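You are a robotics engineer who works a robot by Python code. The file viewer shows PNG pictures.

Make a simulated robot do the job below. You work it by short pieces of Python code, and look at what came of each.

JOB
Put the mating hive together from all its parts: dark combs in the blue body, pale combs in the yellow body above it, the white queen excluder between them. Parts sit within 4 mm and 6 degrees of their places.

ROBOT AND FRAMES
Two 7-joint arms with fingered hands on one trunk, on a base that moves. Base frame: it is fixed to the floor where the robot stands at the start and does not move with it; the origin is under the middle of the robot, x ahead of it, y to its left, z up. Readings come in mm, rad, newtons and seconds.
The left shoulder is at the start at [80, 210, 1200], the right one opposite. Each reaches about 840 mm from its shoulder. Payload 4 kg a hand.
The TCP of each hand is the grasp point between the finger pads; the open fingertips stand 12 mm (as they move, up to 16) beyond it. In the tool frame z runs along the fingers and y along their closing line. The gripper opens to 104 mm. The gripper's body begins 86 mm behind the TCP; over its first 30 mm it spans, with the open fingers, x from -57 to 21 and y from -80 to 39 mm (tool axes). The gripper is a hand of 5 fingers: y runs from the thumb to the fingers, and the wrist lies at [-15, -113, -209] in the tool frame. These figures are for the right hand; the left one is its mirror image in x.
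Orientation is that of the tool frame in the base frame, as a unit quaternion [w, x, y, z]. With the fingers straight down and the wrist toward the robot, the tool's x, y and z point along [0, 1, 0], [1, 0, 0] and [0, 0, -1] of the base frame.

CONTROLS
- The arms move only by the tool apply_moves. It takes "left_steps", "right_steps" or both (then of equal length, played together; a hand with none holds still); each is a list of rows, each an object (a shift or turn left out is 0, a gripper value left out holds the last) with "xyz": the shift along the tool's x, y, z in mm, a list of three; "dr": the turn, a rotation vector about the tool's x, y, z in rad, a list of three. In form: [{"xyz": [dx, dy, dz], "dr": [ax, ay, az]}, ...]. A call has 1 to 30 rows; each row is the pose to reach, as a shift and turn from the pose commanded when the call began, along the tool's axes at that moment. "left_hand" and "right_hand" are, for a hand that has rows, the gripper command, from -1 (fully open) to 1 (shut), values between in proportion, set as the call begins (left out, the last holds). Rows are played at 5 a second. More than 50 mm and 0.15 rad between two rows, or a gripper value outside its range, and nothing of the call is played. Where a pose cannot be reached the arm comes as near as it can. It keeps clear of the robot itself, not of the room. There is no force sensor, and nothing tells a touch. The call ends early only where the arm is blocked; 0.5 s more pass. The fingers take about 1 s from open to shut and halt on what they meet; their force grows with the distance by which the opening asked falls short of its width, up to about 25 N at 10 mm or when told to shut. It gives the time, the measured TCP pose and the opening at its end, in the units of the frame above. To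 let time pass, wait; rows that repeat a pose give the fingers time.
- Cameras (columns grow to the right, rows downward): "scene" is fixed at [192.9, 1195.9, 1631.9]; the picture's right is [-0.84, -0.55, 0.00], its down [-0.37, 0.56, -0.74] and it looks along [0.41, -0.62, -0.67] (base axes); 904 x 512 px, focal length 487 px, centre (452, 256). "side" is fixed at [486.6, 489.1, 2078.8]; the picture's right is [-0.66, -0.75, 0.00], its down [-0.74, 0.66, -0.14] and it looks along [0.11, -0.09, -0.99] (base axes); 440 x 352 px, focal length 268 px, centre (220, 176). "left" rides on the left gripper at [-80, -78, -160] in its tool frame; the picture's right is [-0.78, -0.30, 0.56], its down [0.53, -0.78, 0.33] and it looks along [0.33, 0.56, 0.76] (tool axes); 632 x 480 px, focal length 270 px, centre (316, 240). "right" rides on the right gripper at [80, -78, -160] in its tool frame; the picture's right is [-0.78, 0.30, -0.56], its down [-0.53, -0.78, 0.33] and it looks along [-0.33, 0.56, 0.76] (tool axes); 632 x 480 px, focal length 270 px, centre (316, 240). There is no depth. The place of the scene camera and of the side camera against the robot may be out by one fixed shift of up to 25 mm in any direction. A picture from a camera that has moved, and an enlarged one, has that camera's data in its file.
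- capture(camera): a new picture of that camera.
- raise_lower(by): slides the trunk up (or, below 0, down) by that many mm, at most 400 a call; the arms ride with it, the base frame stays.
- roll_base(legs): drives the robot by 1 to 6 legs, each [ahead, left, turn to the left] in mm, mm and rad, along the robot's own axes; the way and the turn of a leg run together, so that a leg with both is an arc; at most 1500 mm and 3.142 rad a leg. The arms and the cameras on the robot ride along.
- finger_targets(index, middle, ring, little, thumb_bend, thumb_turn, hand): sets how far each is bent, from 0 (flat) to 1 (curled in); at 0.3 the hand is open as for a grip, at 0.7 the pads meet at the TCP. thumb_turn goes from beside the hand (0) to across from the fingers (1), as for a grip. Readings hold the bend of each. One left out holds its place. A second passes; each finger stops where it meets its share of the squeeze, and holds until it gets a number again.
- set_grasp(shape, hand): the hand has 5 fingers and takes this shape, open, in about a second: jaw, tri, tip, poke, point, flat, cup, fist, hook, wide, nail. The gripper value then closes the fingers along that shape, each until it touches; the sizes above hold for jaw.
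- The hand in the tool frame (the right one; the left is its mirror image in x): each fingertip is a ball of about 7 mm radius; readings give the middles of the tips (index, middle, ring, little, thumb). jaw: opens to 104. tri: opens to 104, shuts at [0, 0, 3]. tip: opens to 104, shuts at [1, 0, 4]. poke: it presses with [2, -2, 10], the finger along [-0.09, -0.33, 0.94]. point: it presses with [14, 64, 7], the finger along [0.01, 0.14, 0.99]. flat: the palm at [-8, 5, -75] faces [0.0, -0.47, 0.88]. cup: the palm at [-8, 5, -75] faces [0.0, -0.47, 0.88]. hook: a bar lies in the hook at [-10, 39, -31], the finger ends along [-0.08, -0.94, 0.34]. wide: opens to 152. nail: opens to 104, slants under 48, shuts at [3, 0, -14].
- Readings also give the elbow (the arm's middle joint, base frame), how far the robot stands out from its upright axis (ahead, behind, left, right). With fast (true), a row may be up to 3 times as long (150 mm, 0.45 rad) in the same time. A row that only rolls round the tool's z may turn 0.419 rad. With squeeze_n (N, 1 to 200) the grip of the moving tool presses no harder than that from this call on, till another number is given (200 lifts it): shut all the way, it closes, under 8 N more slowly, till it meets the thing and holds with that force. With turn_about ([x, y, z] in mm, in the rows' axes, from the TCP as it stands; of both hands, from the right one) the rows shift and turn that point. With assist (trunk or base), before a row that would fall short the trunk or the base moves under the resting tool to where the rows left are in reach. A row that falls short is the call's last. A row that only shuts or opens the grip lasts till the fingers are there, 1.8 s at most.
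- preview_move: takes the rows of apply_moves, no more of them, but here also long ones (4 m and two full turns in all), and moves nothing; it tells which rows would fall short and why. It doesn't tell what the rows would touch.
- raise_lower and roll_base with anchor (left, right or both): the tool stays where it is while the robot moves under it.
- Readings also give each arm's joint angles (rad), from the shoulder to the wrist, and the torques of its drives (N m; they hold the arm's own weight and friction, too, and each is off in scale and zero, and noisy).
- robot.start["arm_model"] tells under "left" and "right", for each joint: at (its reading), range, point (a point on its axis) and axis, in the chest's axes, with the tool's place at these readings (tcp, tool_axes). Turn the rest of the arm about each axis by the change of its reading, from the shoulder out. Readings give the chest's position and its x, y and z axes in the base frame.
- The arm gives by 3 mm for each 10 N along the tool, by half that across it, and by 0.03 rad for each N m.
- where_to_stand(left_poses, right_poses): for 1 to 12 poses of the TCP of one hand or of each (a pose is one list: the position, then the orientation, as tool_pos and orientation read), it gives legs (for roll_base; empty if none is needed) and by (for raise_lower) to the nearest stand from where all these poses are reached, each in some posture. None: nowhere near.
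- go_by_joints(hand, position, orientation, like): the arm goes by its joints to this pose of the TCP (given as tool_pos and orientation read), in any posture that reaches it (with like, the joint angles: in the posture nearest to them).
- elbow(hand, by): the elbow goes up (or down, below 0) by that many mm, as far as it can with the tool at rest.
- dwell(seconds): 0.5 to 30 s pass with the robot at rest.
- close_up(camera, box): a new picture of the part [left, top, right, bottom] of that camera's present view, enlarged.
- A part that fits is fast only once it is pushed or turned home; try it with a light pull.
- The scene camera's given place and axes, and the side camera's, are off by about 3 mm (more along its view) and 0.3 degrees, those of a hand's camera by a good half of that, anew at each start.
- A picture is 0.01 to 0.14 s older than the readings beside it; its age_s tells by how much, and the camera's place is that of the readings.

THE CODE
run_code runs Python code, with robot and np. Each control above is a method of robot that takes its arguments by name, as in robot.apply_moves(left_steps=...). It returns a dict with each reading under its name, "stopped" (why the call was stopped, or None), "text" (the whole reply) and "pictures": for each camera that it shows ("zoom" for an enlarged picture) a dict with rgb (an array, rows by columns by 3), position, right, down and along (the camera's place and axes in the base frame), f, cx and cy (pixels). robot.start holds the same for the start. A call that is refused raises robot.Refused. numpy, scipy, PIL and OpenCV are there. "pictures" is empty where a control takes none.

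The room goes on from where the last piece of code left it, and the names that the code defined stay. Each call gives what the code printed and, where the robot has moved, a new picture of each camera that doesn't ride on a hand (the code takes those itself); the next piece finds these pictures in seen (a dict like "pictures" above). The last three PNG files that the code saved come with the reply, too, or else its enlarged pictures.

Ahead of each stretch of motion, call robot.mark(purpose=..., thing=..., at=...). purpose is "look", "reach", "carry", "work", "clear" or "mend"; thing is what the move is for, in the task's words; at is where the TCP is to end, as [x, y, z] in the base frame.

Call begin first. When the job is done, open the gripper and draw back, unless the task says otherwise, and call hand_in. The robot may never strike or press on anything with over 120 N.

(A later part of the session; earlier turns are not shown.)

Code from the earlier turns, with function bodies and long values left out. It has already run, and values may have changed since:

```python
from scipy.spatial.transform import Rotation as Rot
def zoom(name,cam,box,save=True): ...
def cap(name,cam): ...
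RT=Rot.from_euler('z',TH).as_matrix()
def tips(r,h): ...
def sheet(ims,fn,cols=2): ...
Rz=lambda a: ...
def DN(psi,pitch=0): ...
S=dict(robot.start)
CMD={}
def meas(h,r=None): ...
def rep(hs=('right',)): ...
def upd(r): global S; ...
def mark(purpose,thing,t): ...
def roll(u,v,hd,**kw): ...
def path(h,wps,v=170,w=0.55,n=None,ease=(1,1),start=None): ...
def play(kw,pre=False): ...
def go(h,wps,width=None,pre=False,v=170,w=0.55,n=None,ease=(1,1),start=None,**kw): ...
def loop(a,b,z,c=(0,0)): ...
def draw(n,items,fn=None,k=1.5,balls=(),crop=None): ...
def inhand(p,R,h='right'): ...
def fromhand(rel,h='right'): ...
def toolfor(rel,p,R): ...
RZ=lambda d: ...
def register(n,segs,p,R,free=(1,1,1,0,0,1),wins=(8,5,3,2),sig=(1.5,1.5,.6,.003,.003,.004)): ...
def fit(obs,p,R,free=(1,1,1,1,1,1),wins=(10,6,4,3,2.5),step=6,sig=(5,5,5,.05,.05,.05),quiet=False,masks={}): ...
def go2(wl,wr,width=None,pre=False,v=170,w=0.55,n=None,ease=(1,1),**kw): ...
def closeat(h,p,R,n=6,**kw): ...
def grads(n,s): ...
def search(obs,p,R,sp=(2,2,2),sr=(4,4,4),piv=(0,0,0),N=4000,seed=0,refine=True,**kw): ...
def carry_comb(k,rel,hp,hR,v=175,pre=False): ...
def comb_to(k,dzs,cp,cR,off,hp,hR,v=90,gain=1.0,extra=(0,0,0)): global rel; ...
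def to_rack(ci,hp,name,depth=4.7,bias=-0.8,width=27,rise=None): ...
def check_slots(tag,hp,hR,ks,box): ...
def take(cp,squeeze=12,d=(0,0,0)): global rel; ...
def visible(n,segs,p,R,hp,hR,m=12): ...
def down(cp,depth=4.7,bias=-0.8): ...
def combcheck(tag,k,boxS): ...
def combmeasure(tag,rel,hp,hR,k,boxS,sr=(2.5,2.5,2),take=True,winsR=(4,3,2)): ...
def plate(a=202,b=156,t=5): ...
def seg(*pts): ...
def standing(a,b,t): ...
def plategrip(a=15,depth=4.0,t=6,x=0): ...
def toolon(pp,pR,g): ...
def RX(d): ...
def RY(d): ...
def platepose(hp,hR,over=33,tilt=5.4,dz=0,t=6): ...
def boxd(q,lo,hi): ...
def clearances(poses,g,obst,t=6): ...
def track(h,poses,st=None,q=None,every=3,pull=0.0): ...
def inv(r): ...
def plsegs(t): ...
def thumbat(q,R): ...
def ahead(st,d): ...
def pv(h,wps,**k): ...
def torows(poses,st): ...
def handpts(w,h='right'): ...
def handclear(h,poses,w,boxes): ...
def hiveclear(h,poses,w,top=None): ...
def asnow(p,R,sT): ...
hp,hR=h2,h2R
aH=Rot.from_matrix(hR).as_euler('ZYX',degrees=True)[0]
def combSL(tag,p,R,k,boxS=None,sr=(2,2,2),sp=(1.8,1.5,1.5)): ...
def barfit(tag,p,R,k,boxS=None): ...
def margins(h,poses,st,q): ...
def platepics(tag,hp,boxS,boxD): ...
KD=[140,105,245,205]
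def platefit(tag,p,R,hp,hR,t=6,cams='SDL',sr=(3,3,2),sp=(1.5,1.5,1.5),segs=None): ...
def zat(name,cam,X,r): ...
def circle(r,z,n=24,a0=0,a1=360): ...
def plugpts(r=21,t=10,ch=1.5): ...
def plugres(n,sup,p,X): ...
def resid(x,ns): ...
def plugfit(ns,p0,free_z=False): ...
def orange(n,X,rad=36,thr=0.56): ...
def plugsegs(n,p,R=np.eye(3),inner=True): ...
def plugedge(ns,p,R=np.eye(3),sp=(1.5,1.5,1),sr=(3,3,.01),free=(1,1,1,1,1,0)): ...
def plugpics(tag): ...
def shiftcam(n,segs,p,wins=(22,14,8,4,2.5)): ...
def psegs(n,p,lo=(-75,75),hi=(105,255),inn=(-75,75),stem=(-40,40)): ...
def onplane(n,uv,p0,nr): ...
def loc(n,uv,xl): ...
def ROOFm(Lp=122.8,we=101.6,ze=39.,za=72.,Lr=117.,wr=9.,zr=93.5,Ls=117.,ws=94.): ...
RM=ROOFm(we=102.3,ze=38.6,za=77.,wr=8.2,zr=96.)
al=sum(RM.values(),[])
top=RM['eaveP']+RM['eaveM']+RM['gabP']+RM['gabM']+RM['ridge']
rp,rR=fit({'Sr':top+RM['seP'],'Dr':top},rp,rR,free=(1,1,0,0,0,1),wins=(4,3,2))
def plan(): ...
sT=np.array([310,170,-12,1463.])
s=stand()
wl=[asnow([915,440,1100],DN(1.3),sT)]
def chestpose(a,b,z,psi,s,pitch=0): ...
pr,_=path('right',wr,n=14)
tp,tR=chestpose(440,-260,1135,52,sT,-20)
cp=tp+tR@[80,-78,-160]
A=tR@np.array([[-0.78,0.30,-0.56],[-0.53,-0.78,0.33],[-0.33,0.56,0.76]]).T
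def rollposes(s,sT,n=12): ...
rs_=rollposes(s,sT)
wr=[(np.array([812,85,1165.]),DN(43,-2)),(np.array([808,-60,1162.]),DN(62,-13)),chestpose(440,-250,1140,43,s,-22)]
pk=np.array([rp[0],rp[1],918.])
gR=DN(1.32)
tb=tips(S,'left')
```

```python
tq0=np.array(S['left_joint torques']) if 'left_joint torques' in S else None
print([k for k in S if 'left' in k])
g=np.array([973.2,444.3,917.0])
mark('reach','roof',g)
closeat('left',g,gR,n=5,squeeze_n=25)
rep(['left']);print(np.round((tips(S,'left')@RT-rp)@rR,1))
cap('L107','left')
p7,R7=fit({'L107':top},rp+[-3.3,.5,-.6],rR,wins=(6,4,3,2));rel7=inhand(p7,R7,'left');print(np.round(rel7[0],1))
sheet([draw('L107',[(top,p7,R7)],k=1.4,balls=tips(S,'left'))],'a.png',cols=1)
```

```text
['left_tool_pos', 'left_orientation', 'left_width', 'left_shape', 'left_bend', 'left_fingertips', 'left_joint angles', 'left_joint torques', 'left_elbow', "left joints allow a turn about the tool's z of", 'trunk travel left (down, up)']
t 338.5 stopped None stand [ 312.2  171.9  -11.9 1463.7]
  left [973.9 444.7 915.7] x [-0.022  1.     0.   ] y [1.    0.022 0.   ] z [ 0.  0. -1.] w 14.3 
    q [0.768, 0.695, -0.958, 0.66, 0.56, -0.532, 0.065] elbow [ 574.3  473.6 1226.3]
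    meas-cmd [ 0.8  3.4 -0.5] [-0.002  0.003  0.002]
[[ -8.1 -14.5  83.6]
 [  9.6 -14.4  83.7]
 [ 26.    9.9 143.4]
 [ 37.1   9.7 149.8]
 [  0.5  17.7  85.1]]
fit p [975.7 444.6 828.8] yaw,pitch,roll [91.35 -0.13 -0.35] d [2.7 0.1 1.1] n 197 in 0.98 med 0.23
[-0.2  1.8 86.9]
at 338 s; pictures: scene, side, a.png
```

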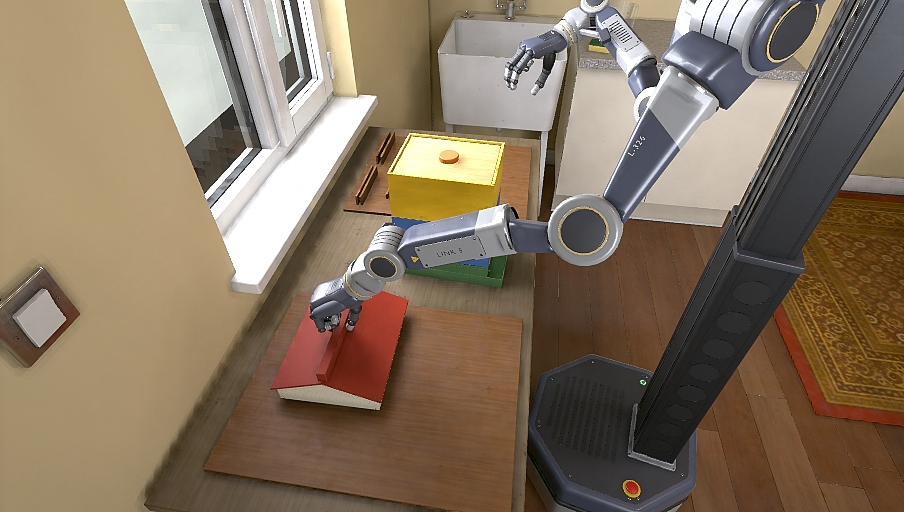

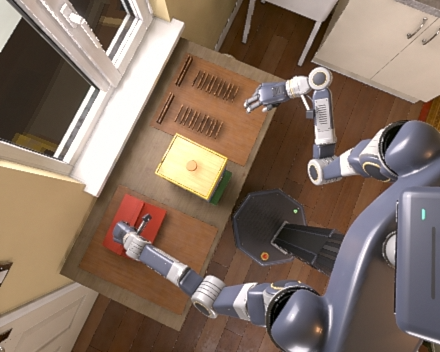

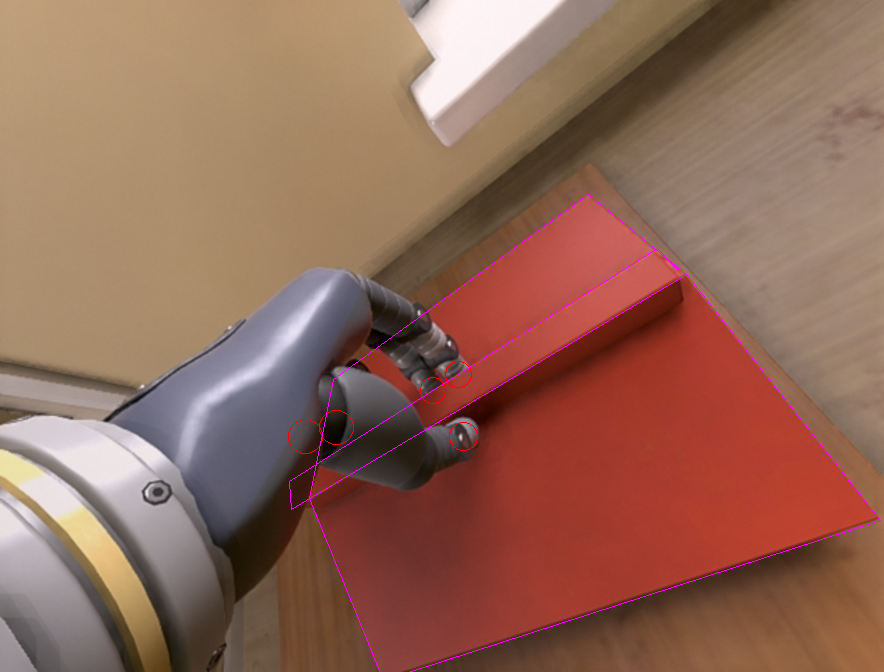

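```python
CMD['left']=meas('left');p0,R0=meas('left')
mark('carry','roof',[hp[0],hp[1],1168])
go('left',[(p0+[0,0,35],R0)],n=4)
rep(['left']);print(np.round(np.array(S['left_joint torques'])-tq0,2))
cap('L108','left')
p8,R8=fit({'L108':top},*fromhand(rel7,'left'),wins=(8,6,4,3,2));rel8=inhand(p8,R8,'left');print(np.round(rel8[0],1))
zoom('S108','scene',[245,255,435,415])
sheet([draw('L108',[(top,p8,R8)],k=1.4,balls=tips(S,'left')),draw('S108',[(top+RM['seP'],p8,R8)],k=1)],'a.png')
```

```text
rows 4
t 340.4 stopped None stand [ 312.2  171.9  -11.9 1463.9]
  left [973.5 443.3 949.6] x [-0.022  1.    -0.001] y [1.    0.022 0.003] z [ 0.003 -0.001 -1.   ] w 10.3 
    q [0.84, 0.674, -0.955, 0.833, 0.489, -0.66, 0.105] elbow [ 563.8  479.4 1225.9]
    meas-cmd [-0.4 -1.4 -1.1] [-0.001 -0.003 -0.   ]
[-0.18  2.04  0.75  2.01  0.02  0.5   0.05]
fit p [973.9 445.4 863.4] yaw,pitch,roll [90.72 -0.6  -0.11] d [-1.6  2.3  0.7] n 197 in 0.98 med 0.2
[ 2.2  0.2 86.2]
at 340 s; pictures: scene, side, a.png
```

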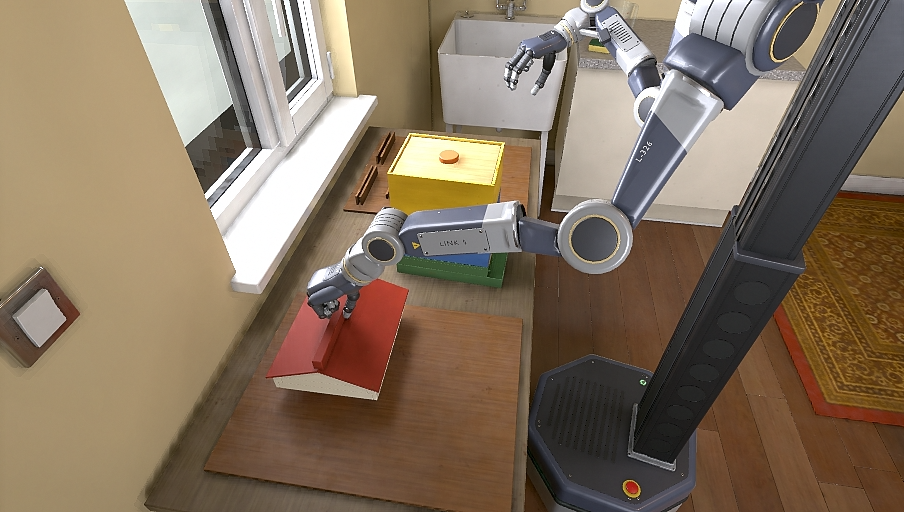

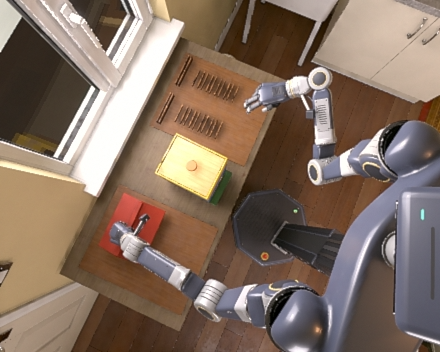

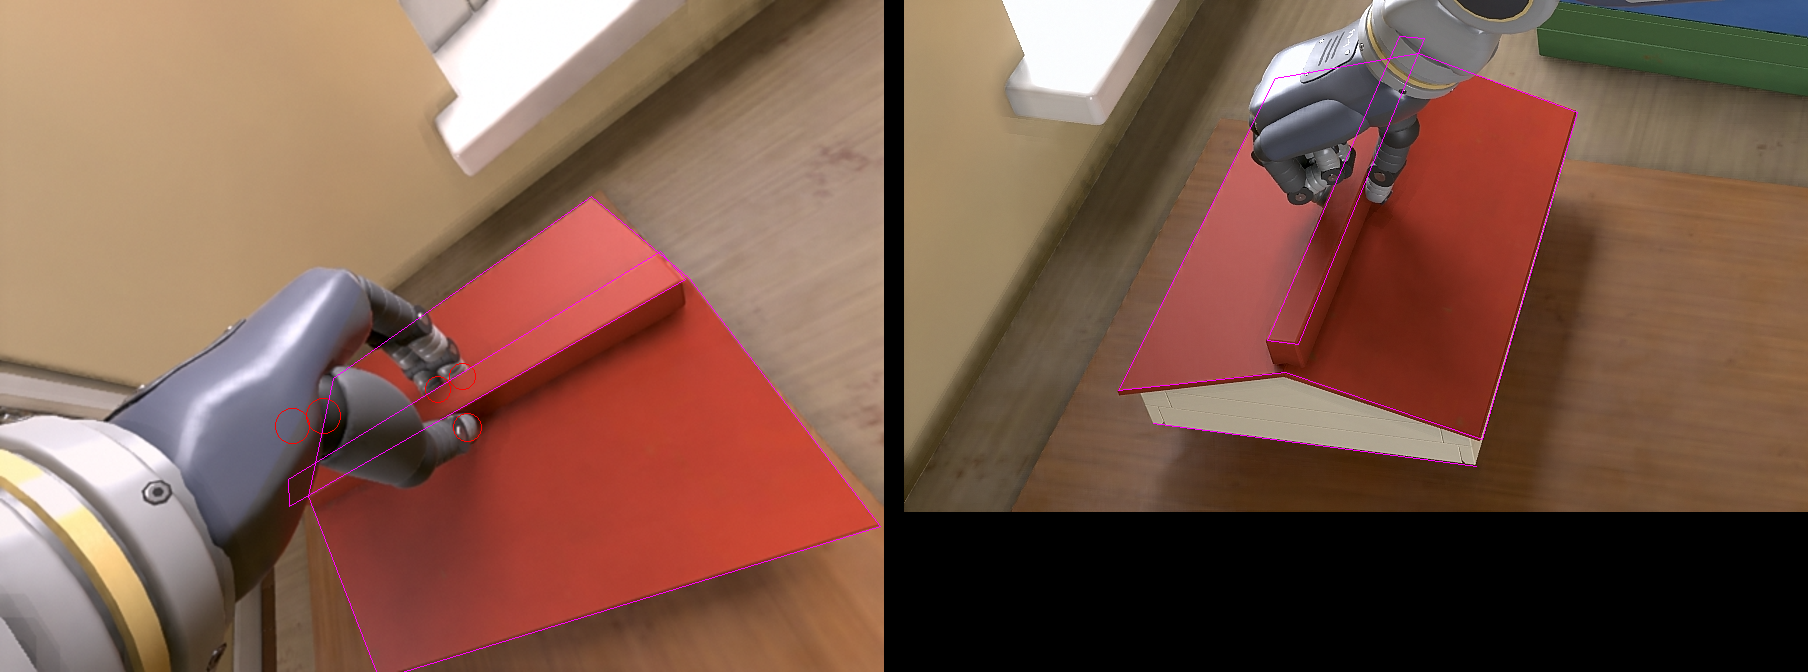

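```python
print(np.round((tips(S,'left')@RT-p8)@R8,1),S['left_bend'])
way=[([958,437,1000],72),([920,405,1105],48),([878,315,1143],24),([836,180,1136],3),(hp+[0,0,16],aH)]
wps=[toolfor(rel8,p,RZ(a)) for p,a in way]
poses,_=path('left',wps,v=150,w=0.5)
gx=np.array([[x,y,z] for x in np.linspace(-123,123,13) for y in np.linspace(-102,102,11) for z in (0,) if abs(x)>120 or abs(y)>100])
cl=[]
for p,R in poses:
    a,Ra=p+R@rel8[0],R@rel8[1];X=a+gx@Ra.T
    cl.append((int(boxd((X-hp)@hR,[-108.2,-85.2,-300],[108.2,85.2,0]).min()),int(a[2]),int(X[:,0].max())))
print(cl)
track('left',poses)
go('left',wps,v=150,w=0.5,pre=True)
```

```text
[[-10.1 -13.5  82.3]
 [  7.  -15.2  81.6]
 [ 24.5   6.1 150.4]
 [ 36.6   5.5 155.8]
 [ -2.7  12.8  82.9]] [0.64, 0.64, 1.0, 1.0, 0.66, 1.0]
[(125, 878, 1077), (128, 907, 1083), (126, 936, 1088), (122, 964, 1091), (115, 993, 1092), (104, 1021, 1094), (87, 1048, 1092), (68, 1074, 1088), (55, 1096, 1082), (45, 1110, 1074), (36, 1123, 1065), (35, 1133, 1055), (41, 1140, 1043), (43, 1142, 1030), (43, 1142, 1015), (42, 1141, 1001), (40, 1139, 988), (38, 1137, 974), (35, 1134, 961), (27, 1126, 951), (20, 1118, 951), (21, 1115, 951)]
0 [973. 443. 964.] [0.86, 0.68, -0.96, 0.87, 0.53, -0.69, 0.05] m 0.83 e 0.0 [ 564.  483. 1225.]
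3 [ 964.  439. 1051.] [0.99, 0.75, -0.98, 1.12, 0.72, -0.96, -0.19] m 0.87 e 0.0 [ 558.  510. 1237.]
6 [ 944.  427. 1135.] [1.05, 0.86, -0.96, 1.28, 0.94, -1.2, -0.39] m 0.8 e 0.0 [ 565.  535. 1261.]
9 [ 915.  399. 1197.] [1.06, 0.96, -0.94, 1.38, 1.15, -1.4, -0.56] m 0.6 e 0.0 [ 577.  549. 1283.]
12 [ 885.  336. 1227.] [0.97, 1.01, -0.94, 1.45, 1.28, -1.52, -0.64] m 0.49 e 0.0 [ 598.  543. 1295.]
15 [ 856.  256. 1228.] [0.83, 1.01, -0.98, 1.49, 1.34, -1.53, -0.68] m 0.47 e 0.0 [ 623.  518. 1296.]
18 [ 833.  172. 1221.] [0.64, 1.03, -1.01, 1.45, 1.36, -1.5, -0.71] m 0.51 e 0.0 [ 653.  479. 1301.]
21 [ 823.  115. 1201.] [0.49, 1.03, -1.05, 1.38, 1.35, -1.43, -0.72] m 0.58 e 0.0 [ 668.  446. 1301.]
rows 22
every row is in reach
left fingertips at the last pose, as now bent (base frame): [[699.0, 429.0, 1197.0], [715.0, 435.0, 1197.0], [724.0, 460.0, 1266.0], [735.0, 465.0, 1271.0], [696.0, 457.0, 1198.0]]
at 340 s; pictures: scene, side
```

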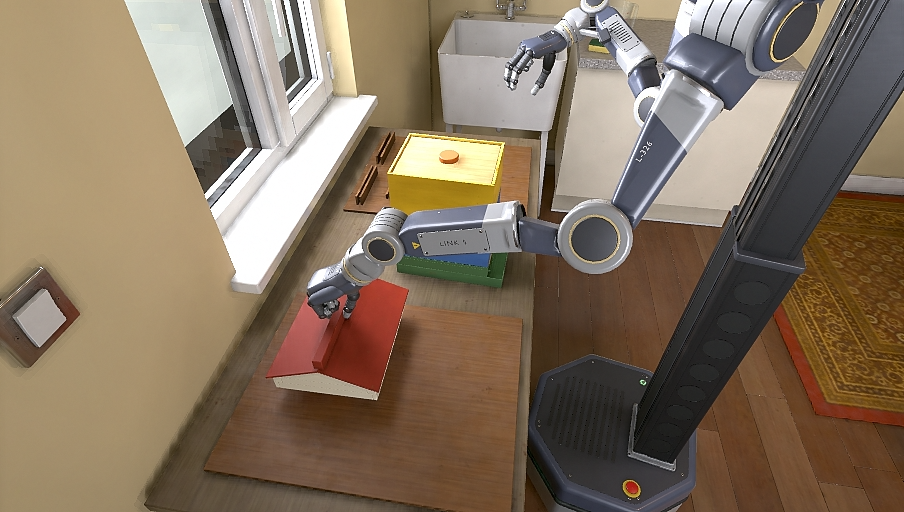

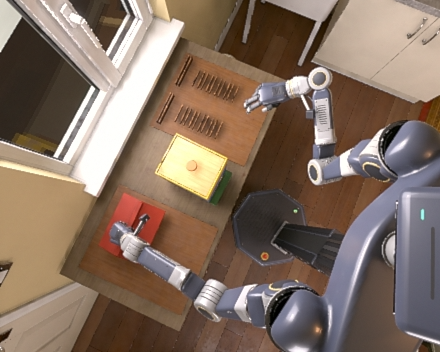

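```python
CMD['left']=meas('left')
go('left',wps,v=150,w=0.5)
rep(['left','right'])
cap('L109','left');cap('R109','right');zoom('S109','scene',[360,70,550,230]);zoom('D109','side',[135,100,245,200])
p9,R9=fit({'L109':top},*fromhand(rel8,'left'),wins=(8,6,4,3,2));rel9=inhand(p9,R9,'left');print(np.round(rel9[0],1))
yb=loop(216.4,170.4,0)
sheet([draw('L109',[(top,p9,R9)],k=1.2),draw('S109',[(al,p9,R9),(yb,hp,hR)],k=1),draw('R109',[(al,p9,R9),(yb,hp,hR)],k=1.2),draw('D109',[(top,p9,R9),(yb,hp,hR)],k=1.6)],'a.png')
```

```text
rows 22
t 345.9 stopped None stand [ 312.2  171.9  -11.9 1463.2]
  left [ 822.3  116.2 1200.2] x [ 0.999 -0.035 -0.011] y [-0.035 -0.999  0.004] z [-0.011 -0.004 -1.   ] w 10.2 
    q [0.496, 1.035, -1.052, 1.388, 1.354, -1.421, -0.721] elbow [ 665.4  449.4 1305.1]
    meas-cmd [-0.3  1.  -1. ] [-0.003  0.     0.   ]
  right [ 684.4 -167.3 1140.5] x [-0.521  0.853  0.004] y [0.792 0.482 0.375] z [ 0.318  0.199 -0.927] w 53.7 
    q [0.096, 0.175, 0.63, 1.803, 0.935, -1.714, -1.22] elbow [ 379.6  -49.9 1165.5]
    meas-cmd [2.  0.3 0.9] [-0.    -0.     0.002]
fit p [ 821.2  114.9 1110.9] yaw,pitch,roll [-3.82  0.25 -0.13] d [-2.3 -0.7 -3.1] n 203 in 0.94 med 0.24
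[-0.   1.  89.3]
at 346 s; pictures: scene, side, a.png
```

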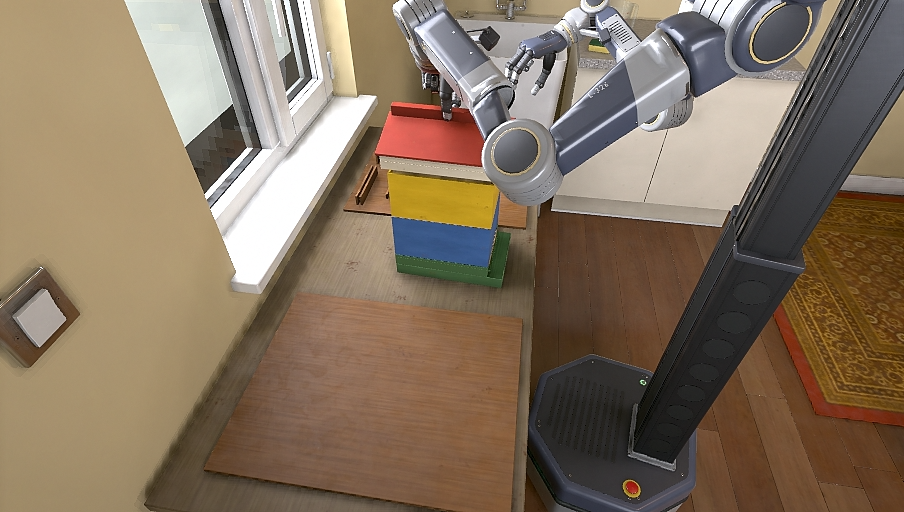

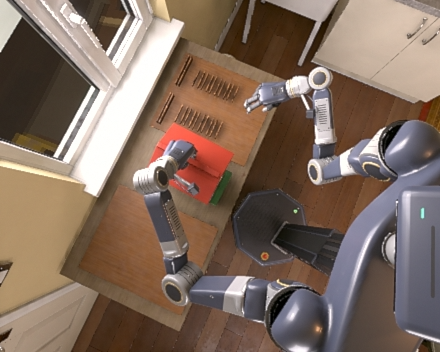

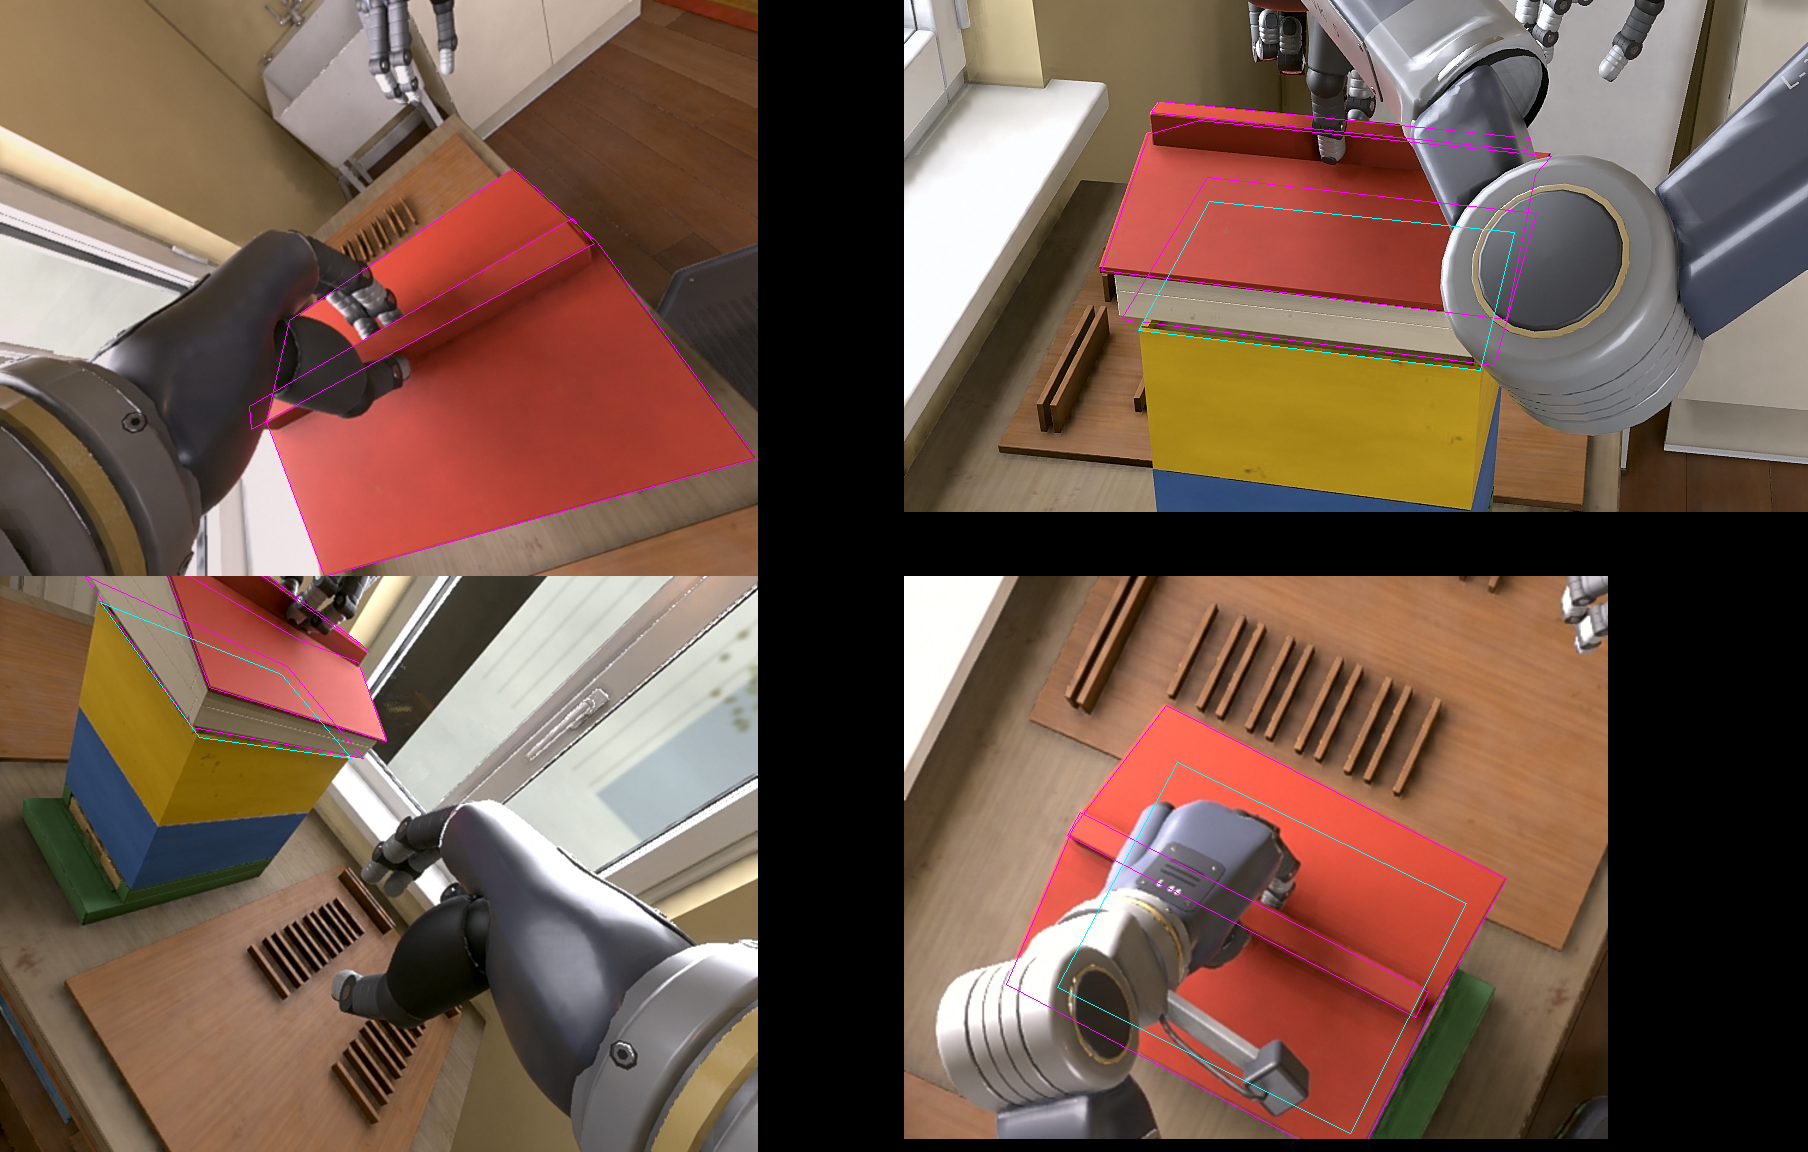

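```python
zoom('Rz109','right',[30,0,340,236])
YB=seg((-108.2,85.2,-5),(-108.2,85.2,-110),(-108.2,-85.2,-110),(108.2,-85.2,-110),(108.2,-85.2,-20))+seg((-108.2,-85.2,-110),(-108.2,-85.2,-5))
# reference: the same edges in the earlier picture with the rim in view
rimR=loop(216.4,170.4,0)
pa,Ra=fit({'Rh105':YB+rimR},hp,hR,free=(1,1,1,0,0,1),wins=(8,5,3,2),sig=(3,3,3,.003,.003,.006))
pb,Rb=fit({'Rh105':YB},pa,Ra,free=(1,1,1,0,0,1),wins=(4,3,2),sig=(3,3,3,.003,.003,.006))
pc_,Rc_=fit({'Rz109':YB},pb,Rb,free=(1,1,1,0,0,1),wins=(8,5,3,2),sig=(3,3,3,.003,.003,.006))
def roofobs(s,d):
    return {s:seg((-75,102.3,38.6),(122.8,102.3,38.6),(122.8,0,77))+seg((25,-8.2,96),(117,-8.2,96),(117,8.2,96),(25,8.2,96))+seg((-80,94,0),(117,94,0),(117,94,25)),
            d:RM['eaveM']+RM['gabM']+seg((122.8,-102.3,38.6),(122.8,0,77),(122.8,80,47))+seg((10,102.3,38.6),(-122.8,102.3,38.6))+seg((-25,8.2,96),(-117,8.2,96),(-117,-8.2,96),(-25,-8.2,96))}
ps_,Rs_=fit(roofobs('S109','D109'),p9,R9,wins=(6,4,3,2))
print('S+D in hive frame',np.round((ps_-hp)@hR,1))
RR=RM['eaveM']+RM['skM']+RM['seM']+seg((-122.8,-102.3,38.6),(-122.8,0,77))+seg((122.8,-102.3,38.6),(122.8,0,77))+seg((117,-8.2,96),(20,-8.2,96))
pr_,Rr_=fit({'Rz109':RR},p9+(pc_-hp),R9,wins=(6,4,3,2),sig=(3,3,3,.01,.01,.03))
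print('R in hive frame',np.round((pr_-(pc_+pa-pb))@hR,1))
sheet([draw('S109',[(roofobs('S109','D109')['S109'],ps_,Rs_),(yb,hp,hR)],k=1),draw('D109',[(roofobs('S109','D109')['D109'],ps_,Rs_)],k=1.6),draw('Rz109',[(RR,pr_,Rr_),(YB+yb,pc_,Rc_)],k=1.4),draw('Rh105',[(YB+yb,pa,Ra)],k=1.4)],'a.png')
```

```text
fit p [ 825.5  116.4 1098. ] yaw,pitch,roll [-2.45  0.    0.  ] d [ 1.7  1.5 -1. ] n 335 in 0.81 med 0.37
fit p [ 824.9  115.6 1099.3] yaw,pitch,roll [-2.46  0.    0.  ] d [-0.7 -0.9  1.3] n 157 in 0.93 med 0.24
fit p [ 823.   116.9 1098.8] yaw,pitch,roll [-2.46  0.    0.  ] d [-1.9  1.4 -0.5] n 152 in 0.95 med 0.23
fit p [ 821.6  113.4 1111.3] yaw,pitch,roll [-3.8   0.7  -0.99] d [ 0.4 -1.5  0.4] n 299 in 0.74 med 0.37
S+D in hive frame [-2.1 -1.6 12.3]
fit p [ 819.   114.7 1112.6] yaw,pitch,roll [-4.18  0.21  0.22] d [-1.4 -2.2  1.9] n 218 in 0.73 med 0.26
R in hive frame [-4.5 -3.3 15.1]
at 346 s; pictures: a.png
```

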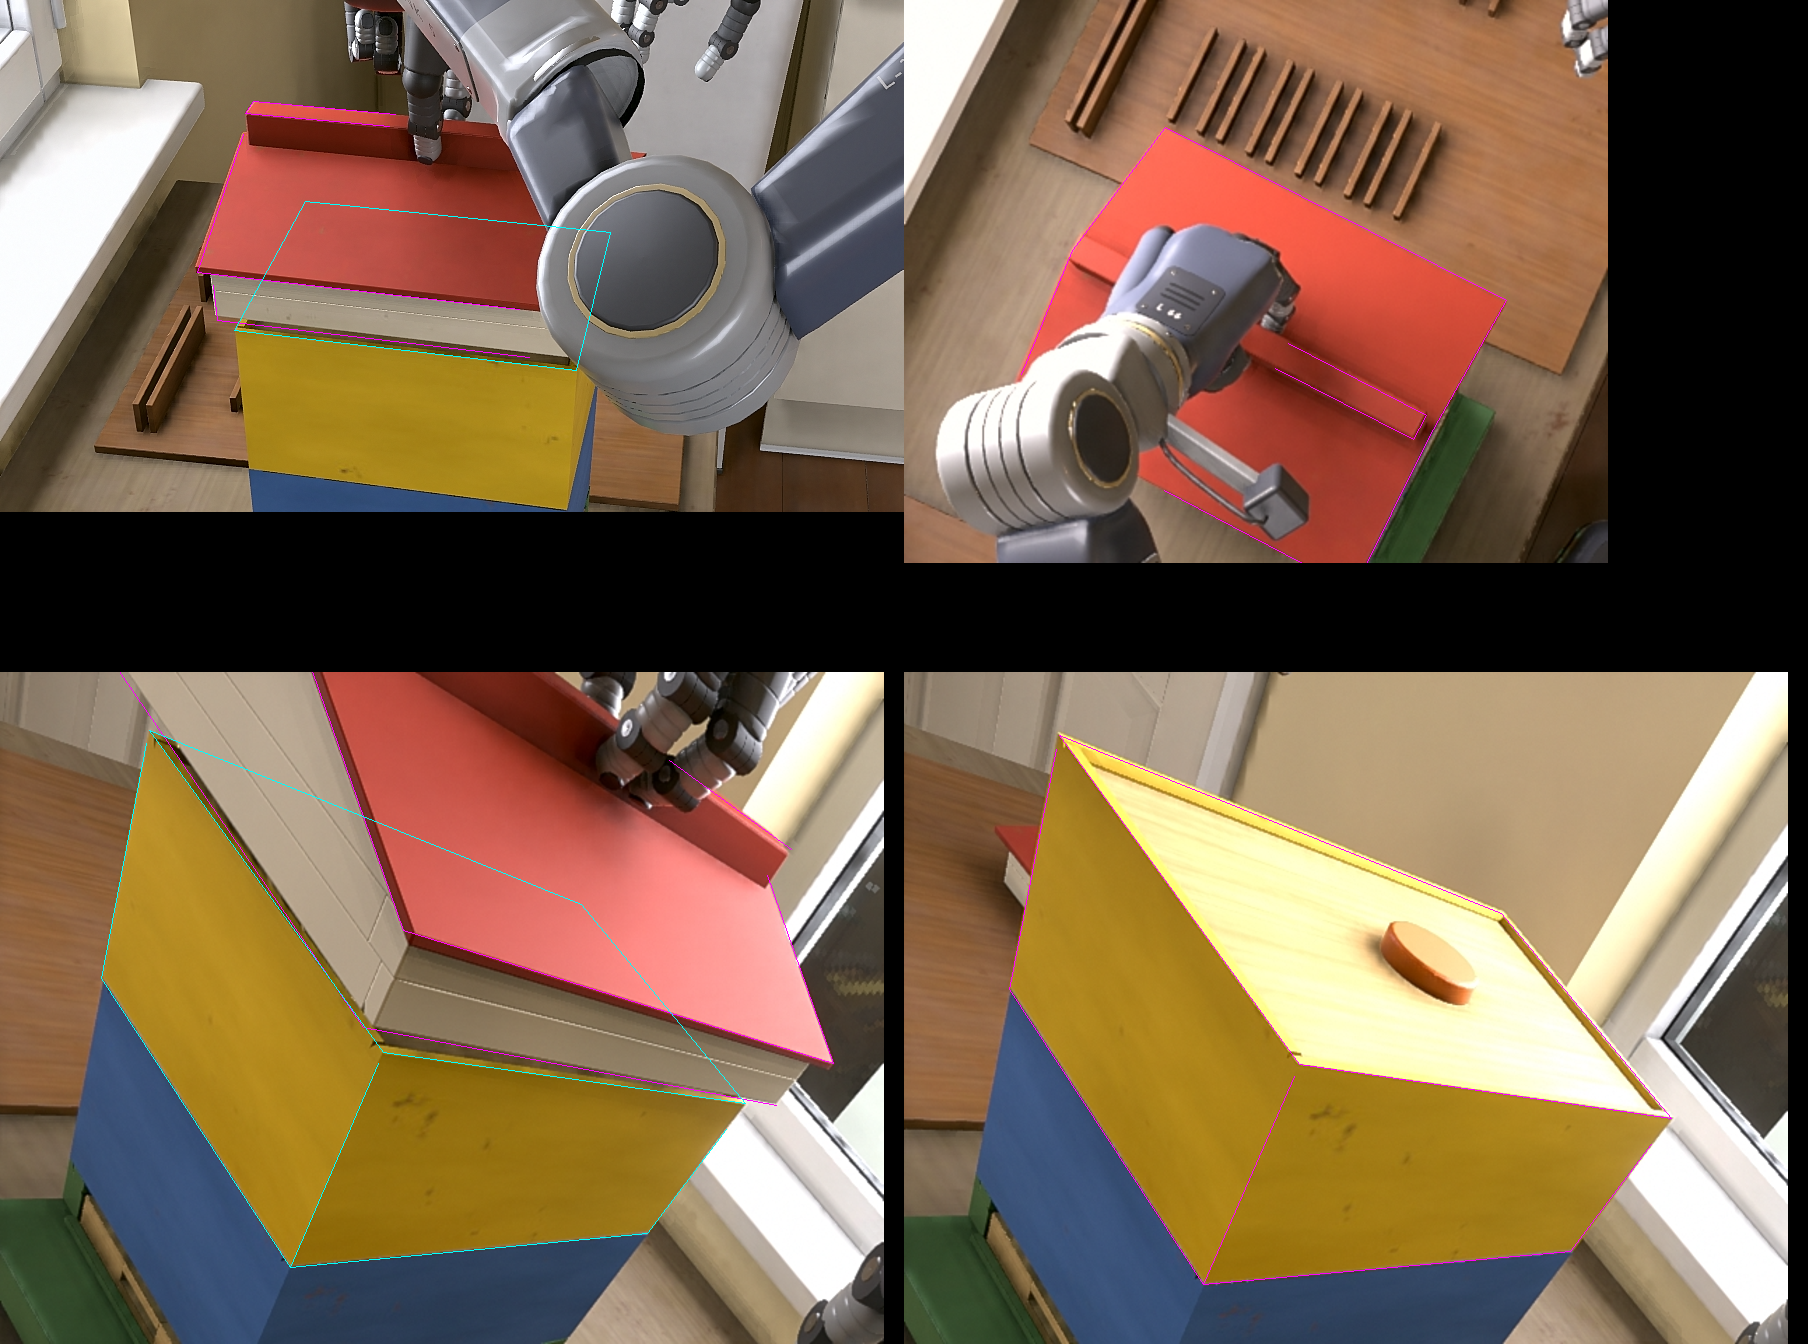

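```python
rimv=seg((-108.2,85.2,0),(-108.2,-85.2,0),(100,-85.2,0))
register('Rz109',YB+rimv,hp,hR)
def roofobs(s,d):
    return {s:seg((-75,101,34.4),(122.8,101,34.4))+seg((122.8,102.3,38.6),(122.8,0,77))+seg((25,-8.2,96),(117,-8.2,96))+seg((117,8.2,96),(25,8.2,96))+seg((-80,94,0),(117,94,0),(117,94,25)),
            d:RM['eaveM']+RM['gabM']+seg((122.8,-102.3,38.6),(122.8,0,77),(122.8,80,47))+seg((10,102.3,38.6),(-122.8,102.3,38.6))+seg((-25,8.2,96),(-117,8.2,96),(-117,-8.2,96),(-25,-8.2,96))}
o=roofobs('S109','D109')
ps_,Rs_=fit(o,p9,R9,wins=(5,4,3,2));print('S+D',np.round((ps_-hp)@hR,1))
o['Rz109']=RR
pj,Rj=fit(o,ps_,Rs_,wins=(5,4,3,2));print('S+D+R',np.round((pj-hp)@hR,1))
sheet([draw('S109',[(o['S109'],pj,Rj),(yb,hp,hR)],k=1),draw('D109',[(o['D109'],pj,Rj)],k=1.6),draw('Rz109',[(RR,pj,Rj),(YB+rimv,hp,hR)],k=1.4)],'a.png')
```

```text
fit p [ 822.9  116.7 1098.7] yaw,pitch,roll [-2.51  0.    0.  ] d [-0.9  1.8 -0.3] n 240 in 0.97 med 0.26
fit p [ 822.2  114.2 1111.7] yaw,pitch,roll [-4.21  1.07  0.64] d [ 0.9 -0.8  0.8] n 314 in 0.77 med 0.28
S+D [-1.6 -0.9 12.7]
fit p [ 822.7  114.2 1112.4] yaw,pitch,roll [-3.85  0.58  0.38] d [0.5 0.1 0.6] n 541 in 0.77 med 0.5
S+D+R [-1.1 -0.8 13.3]
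at 346 s; pictures: a.png
```

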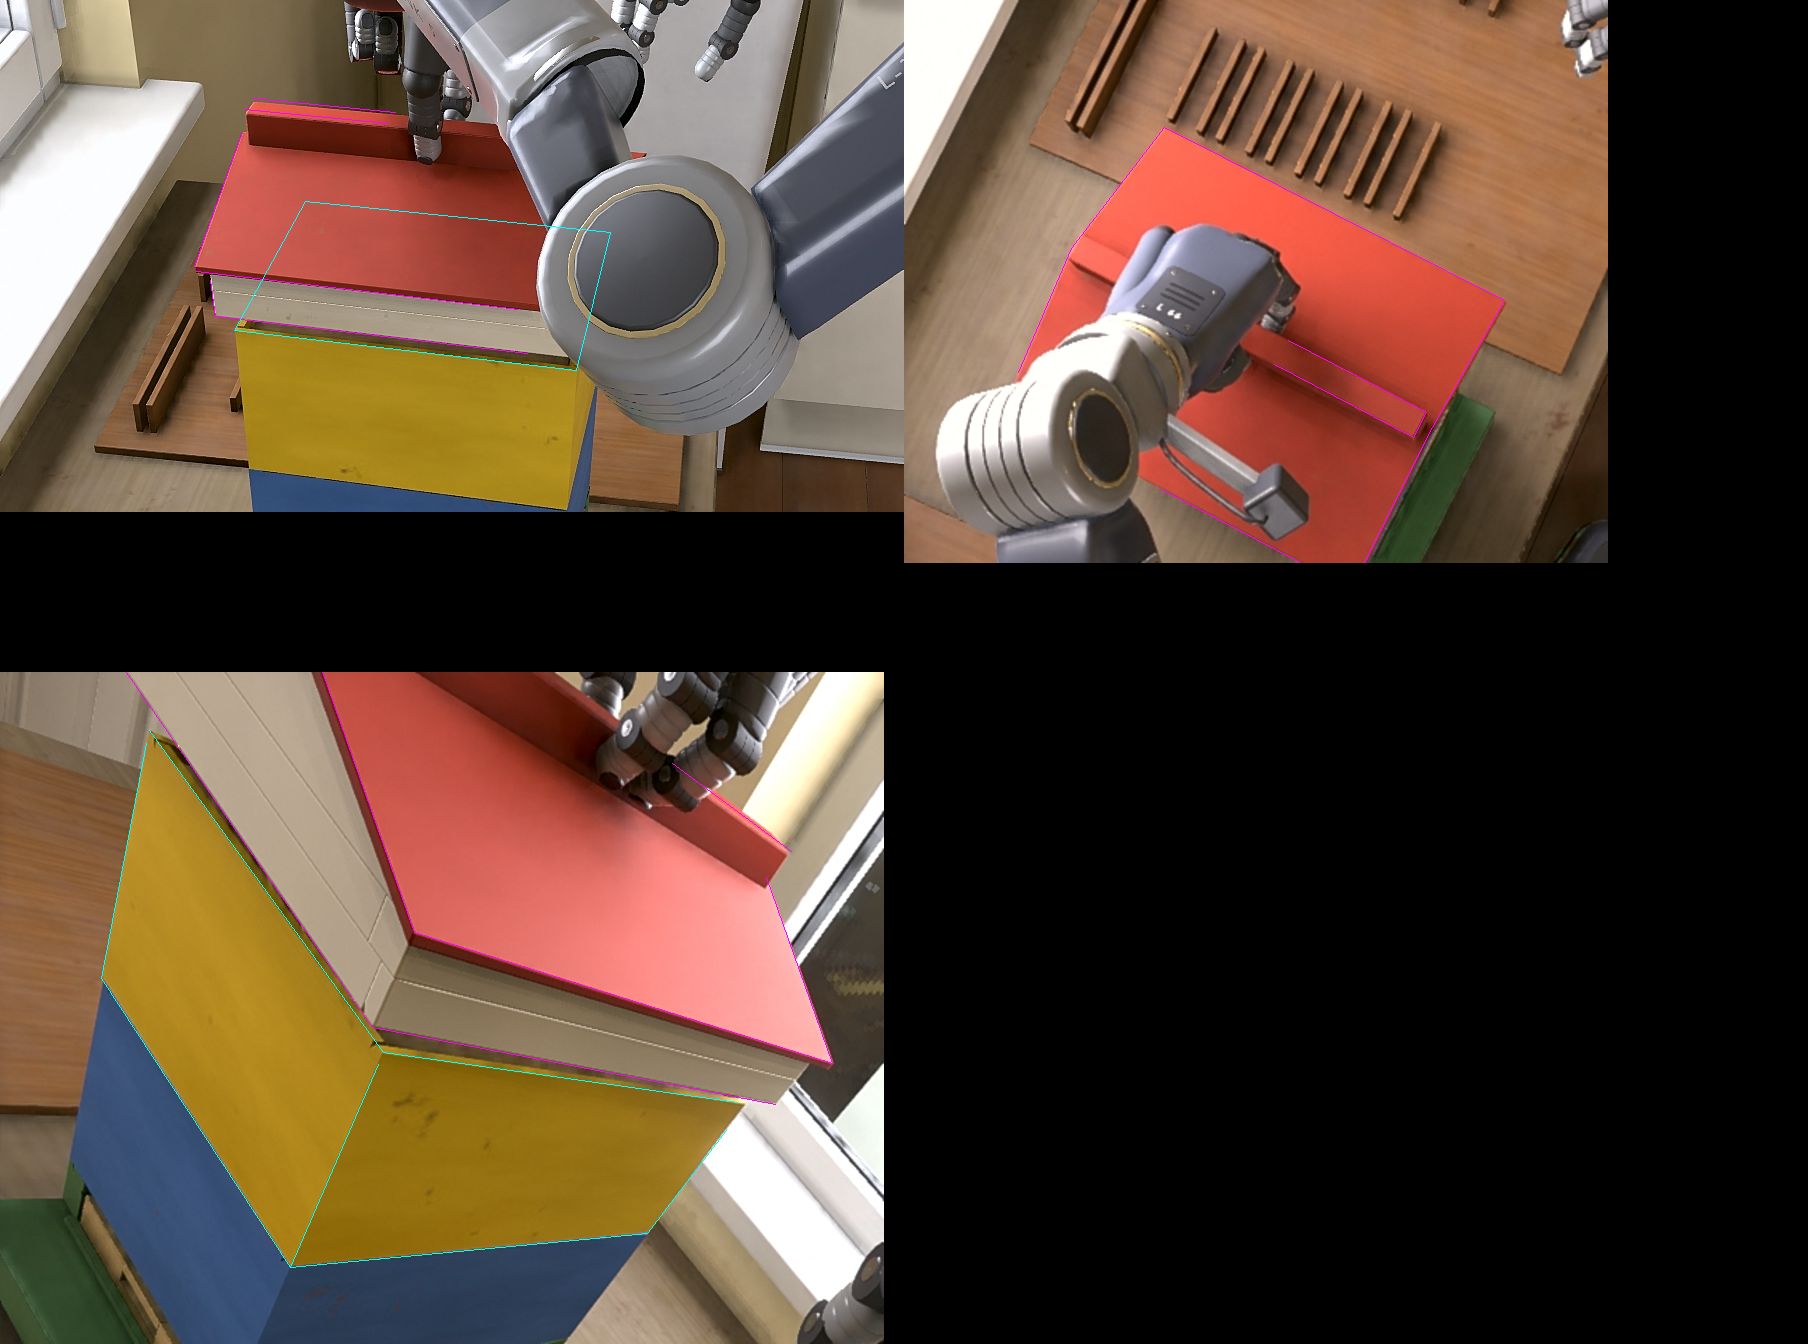

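```python
pe=np.array([822.4,114.2,1112.1]);Re=Rot.from_euler('ZYX',[-3.87,0.55,0.25],degrees=True).as_matrix()
relE=inhand(pe,Re,'left')
wps=[toolfor(relE,hp+[0,0,z],hR) for z in (7,3,-1,-5,-9)]
mark('carry','roof',toolfor(relE,hp+[0,0,-18],hR)[0])
play({'left_steps':torows(wps,meas('left'))})
rep(['left']);print(np.round(S['left_joint torques'],2))
cap('L110','left');zoom('S110','scene',[360,70,550,230]);zoom('D110','side',[135,100,245,200]);zoom('Rz110','right',[30,0,340,236])
register('Rz110',YB,hp,hR)
o=roofobs('S110','D110');o['Rz110']=RR
pj,Rj=fit(o,*fromhand(relE,'left'),wins=(6,4,3,2));print('S+D+R',np.round((pj-hp)@hR,1),'in hand',np.round(inhand(pj,Rj,'left')[0],1),np.round(relE[0],1))
sheet([draw('S110',[(o['S110'],pj,Rj)],k=1),draw('Rz110',[(RR,pj,Rj),(YB,hp,hR)],k=1.4)],'a.png')
```

```text
t 347.1 stopped None stand [ 312.2  171.9  -11.9 1464.2]
  left [ 823.6  116.1 1185.3] x [ 1.    -0.006  0.   ] y [-0.006 -1.     0.008] z [ 0.    -0.008 -1.   ] w 10.5 
    q [0.508, 0.997, -1.068, 1.395, 1.314, -1.382, -0.721] elbow [ 661.6  448.8 1292.5]
    meas-cmd [ 0.5 -0.5  6.2] [-0.003 -0.002  0.006]
[-1.39  7.38  1.44  1.97  0.18 -0.17  0.04]
fit p [ 824.   115.5 1099.1] yaw,pitch,roll [-2.5  0.   0. ] d [0.2 0.6 0.1] n 150 in 0.83 med 0.22
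fit p [ 823.3  114.7 1097.3] yaw,pitch,roll [ 3.4  -0.33  0.28] d [-1.5  1.1  0.1] n 504 in 0.79 med 0.48
S+D+R [-0.5 -0.2 -1.7] in hand [-0.4  0.6 88. ] [ 1.1  1.7 88.1]
at 347 s; pictures: scene, side, a.png
```

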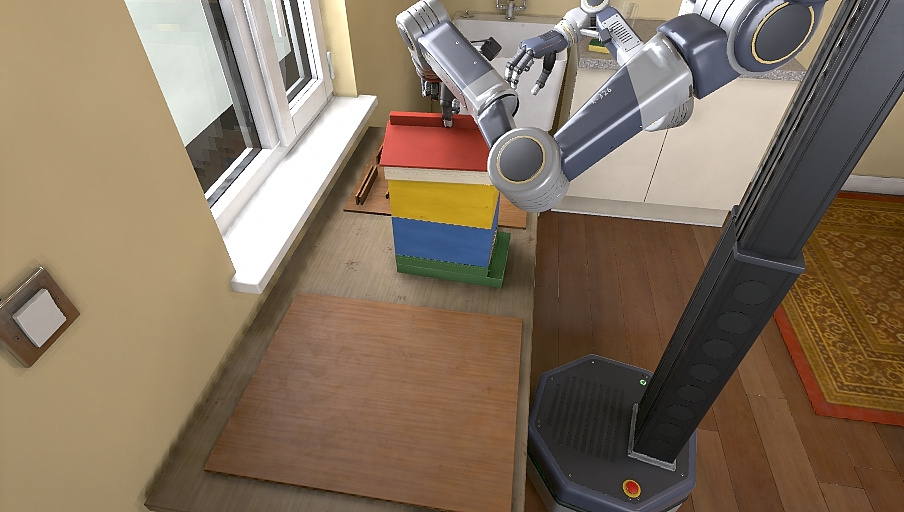

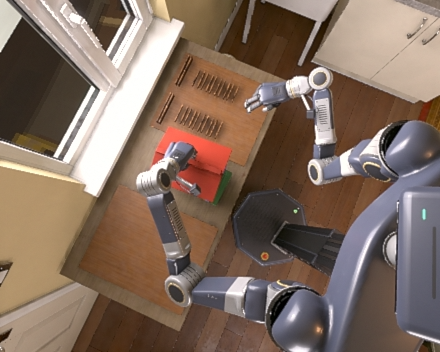

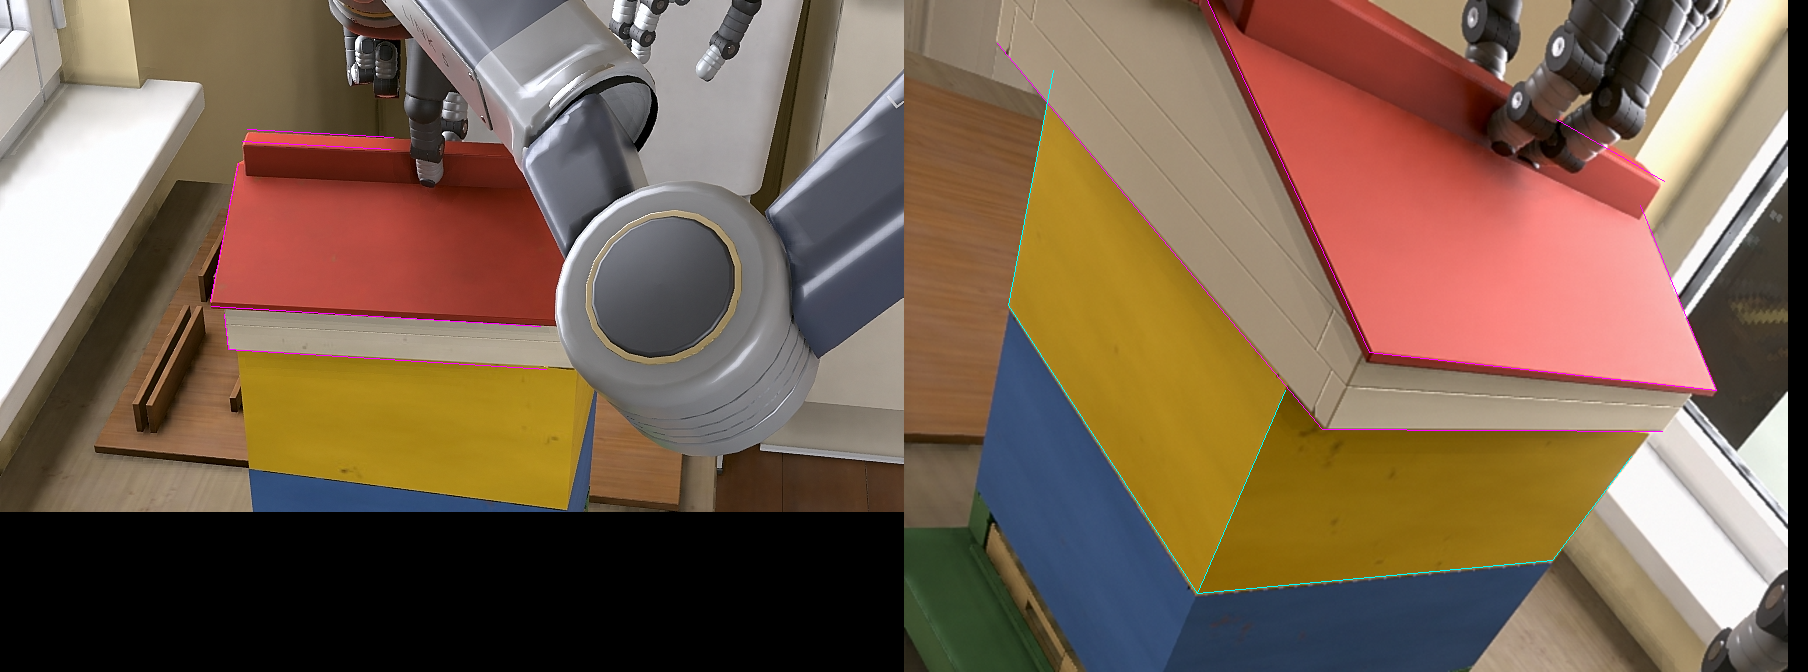

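```python
pl_,Rl_=fit({'L110':top},pj,Rj,wins=(8,6,4,3,2));print(np.round(inhand(pl_,Rl_,'left')[0],1))
tp,tR=meas('left')
print('tips in roof frame',np.round((tips(S,'left')@RT-pl_)@Rl_,1));print('tips in tool',np.round((tips(S,'left')@RT-tp)@tR,1),S['left_bend'])
zoom('Lz110','left',[260,210,400,350]);zoom('Sz110','scene',[415,85,480,135]);zoom('Rzz110','right',[200,0,310,82])
sheet([draw('L110',[(top,pl_,Rl_)],k=1.2,balls=tips(S,'left')),draw('Lz110',[],k=1.2),draw('Sz110',[],k=1),draw('Rzz110',[],k=1.2)],'a.png')
```

```text
fit p [ 822.7  114.6 1096.4] yaw,pitch,roll [ 3.64 -0.43 -0.61] d [-0.6 -0.2 -0.9] n 194 in 0.89 med 0.2
[-1.   0.8 88.9]
tips in roof frame [[ -9.8 -13.   84.7]
 [  9.3 -13.8  85.1]
 [ 28.    2.5 155.4]
 [ 39.5   2.2 159.1]
 [ -0.7  14.4  85.6]]
tips in tool [[-10.5  14.3   4.2]
 [  8.6  13.7   3.7]
 [ 25.5  -4.  -66.7]
 [ 37.   -4.5 -70.5]
 [ -3.4 -13.7   3.3]] [0.64, 0.66, 1.0, 1.0, 0.65, 1.0]
at 347 s; pictures: a.png
```

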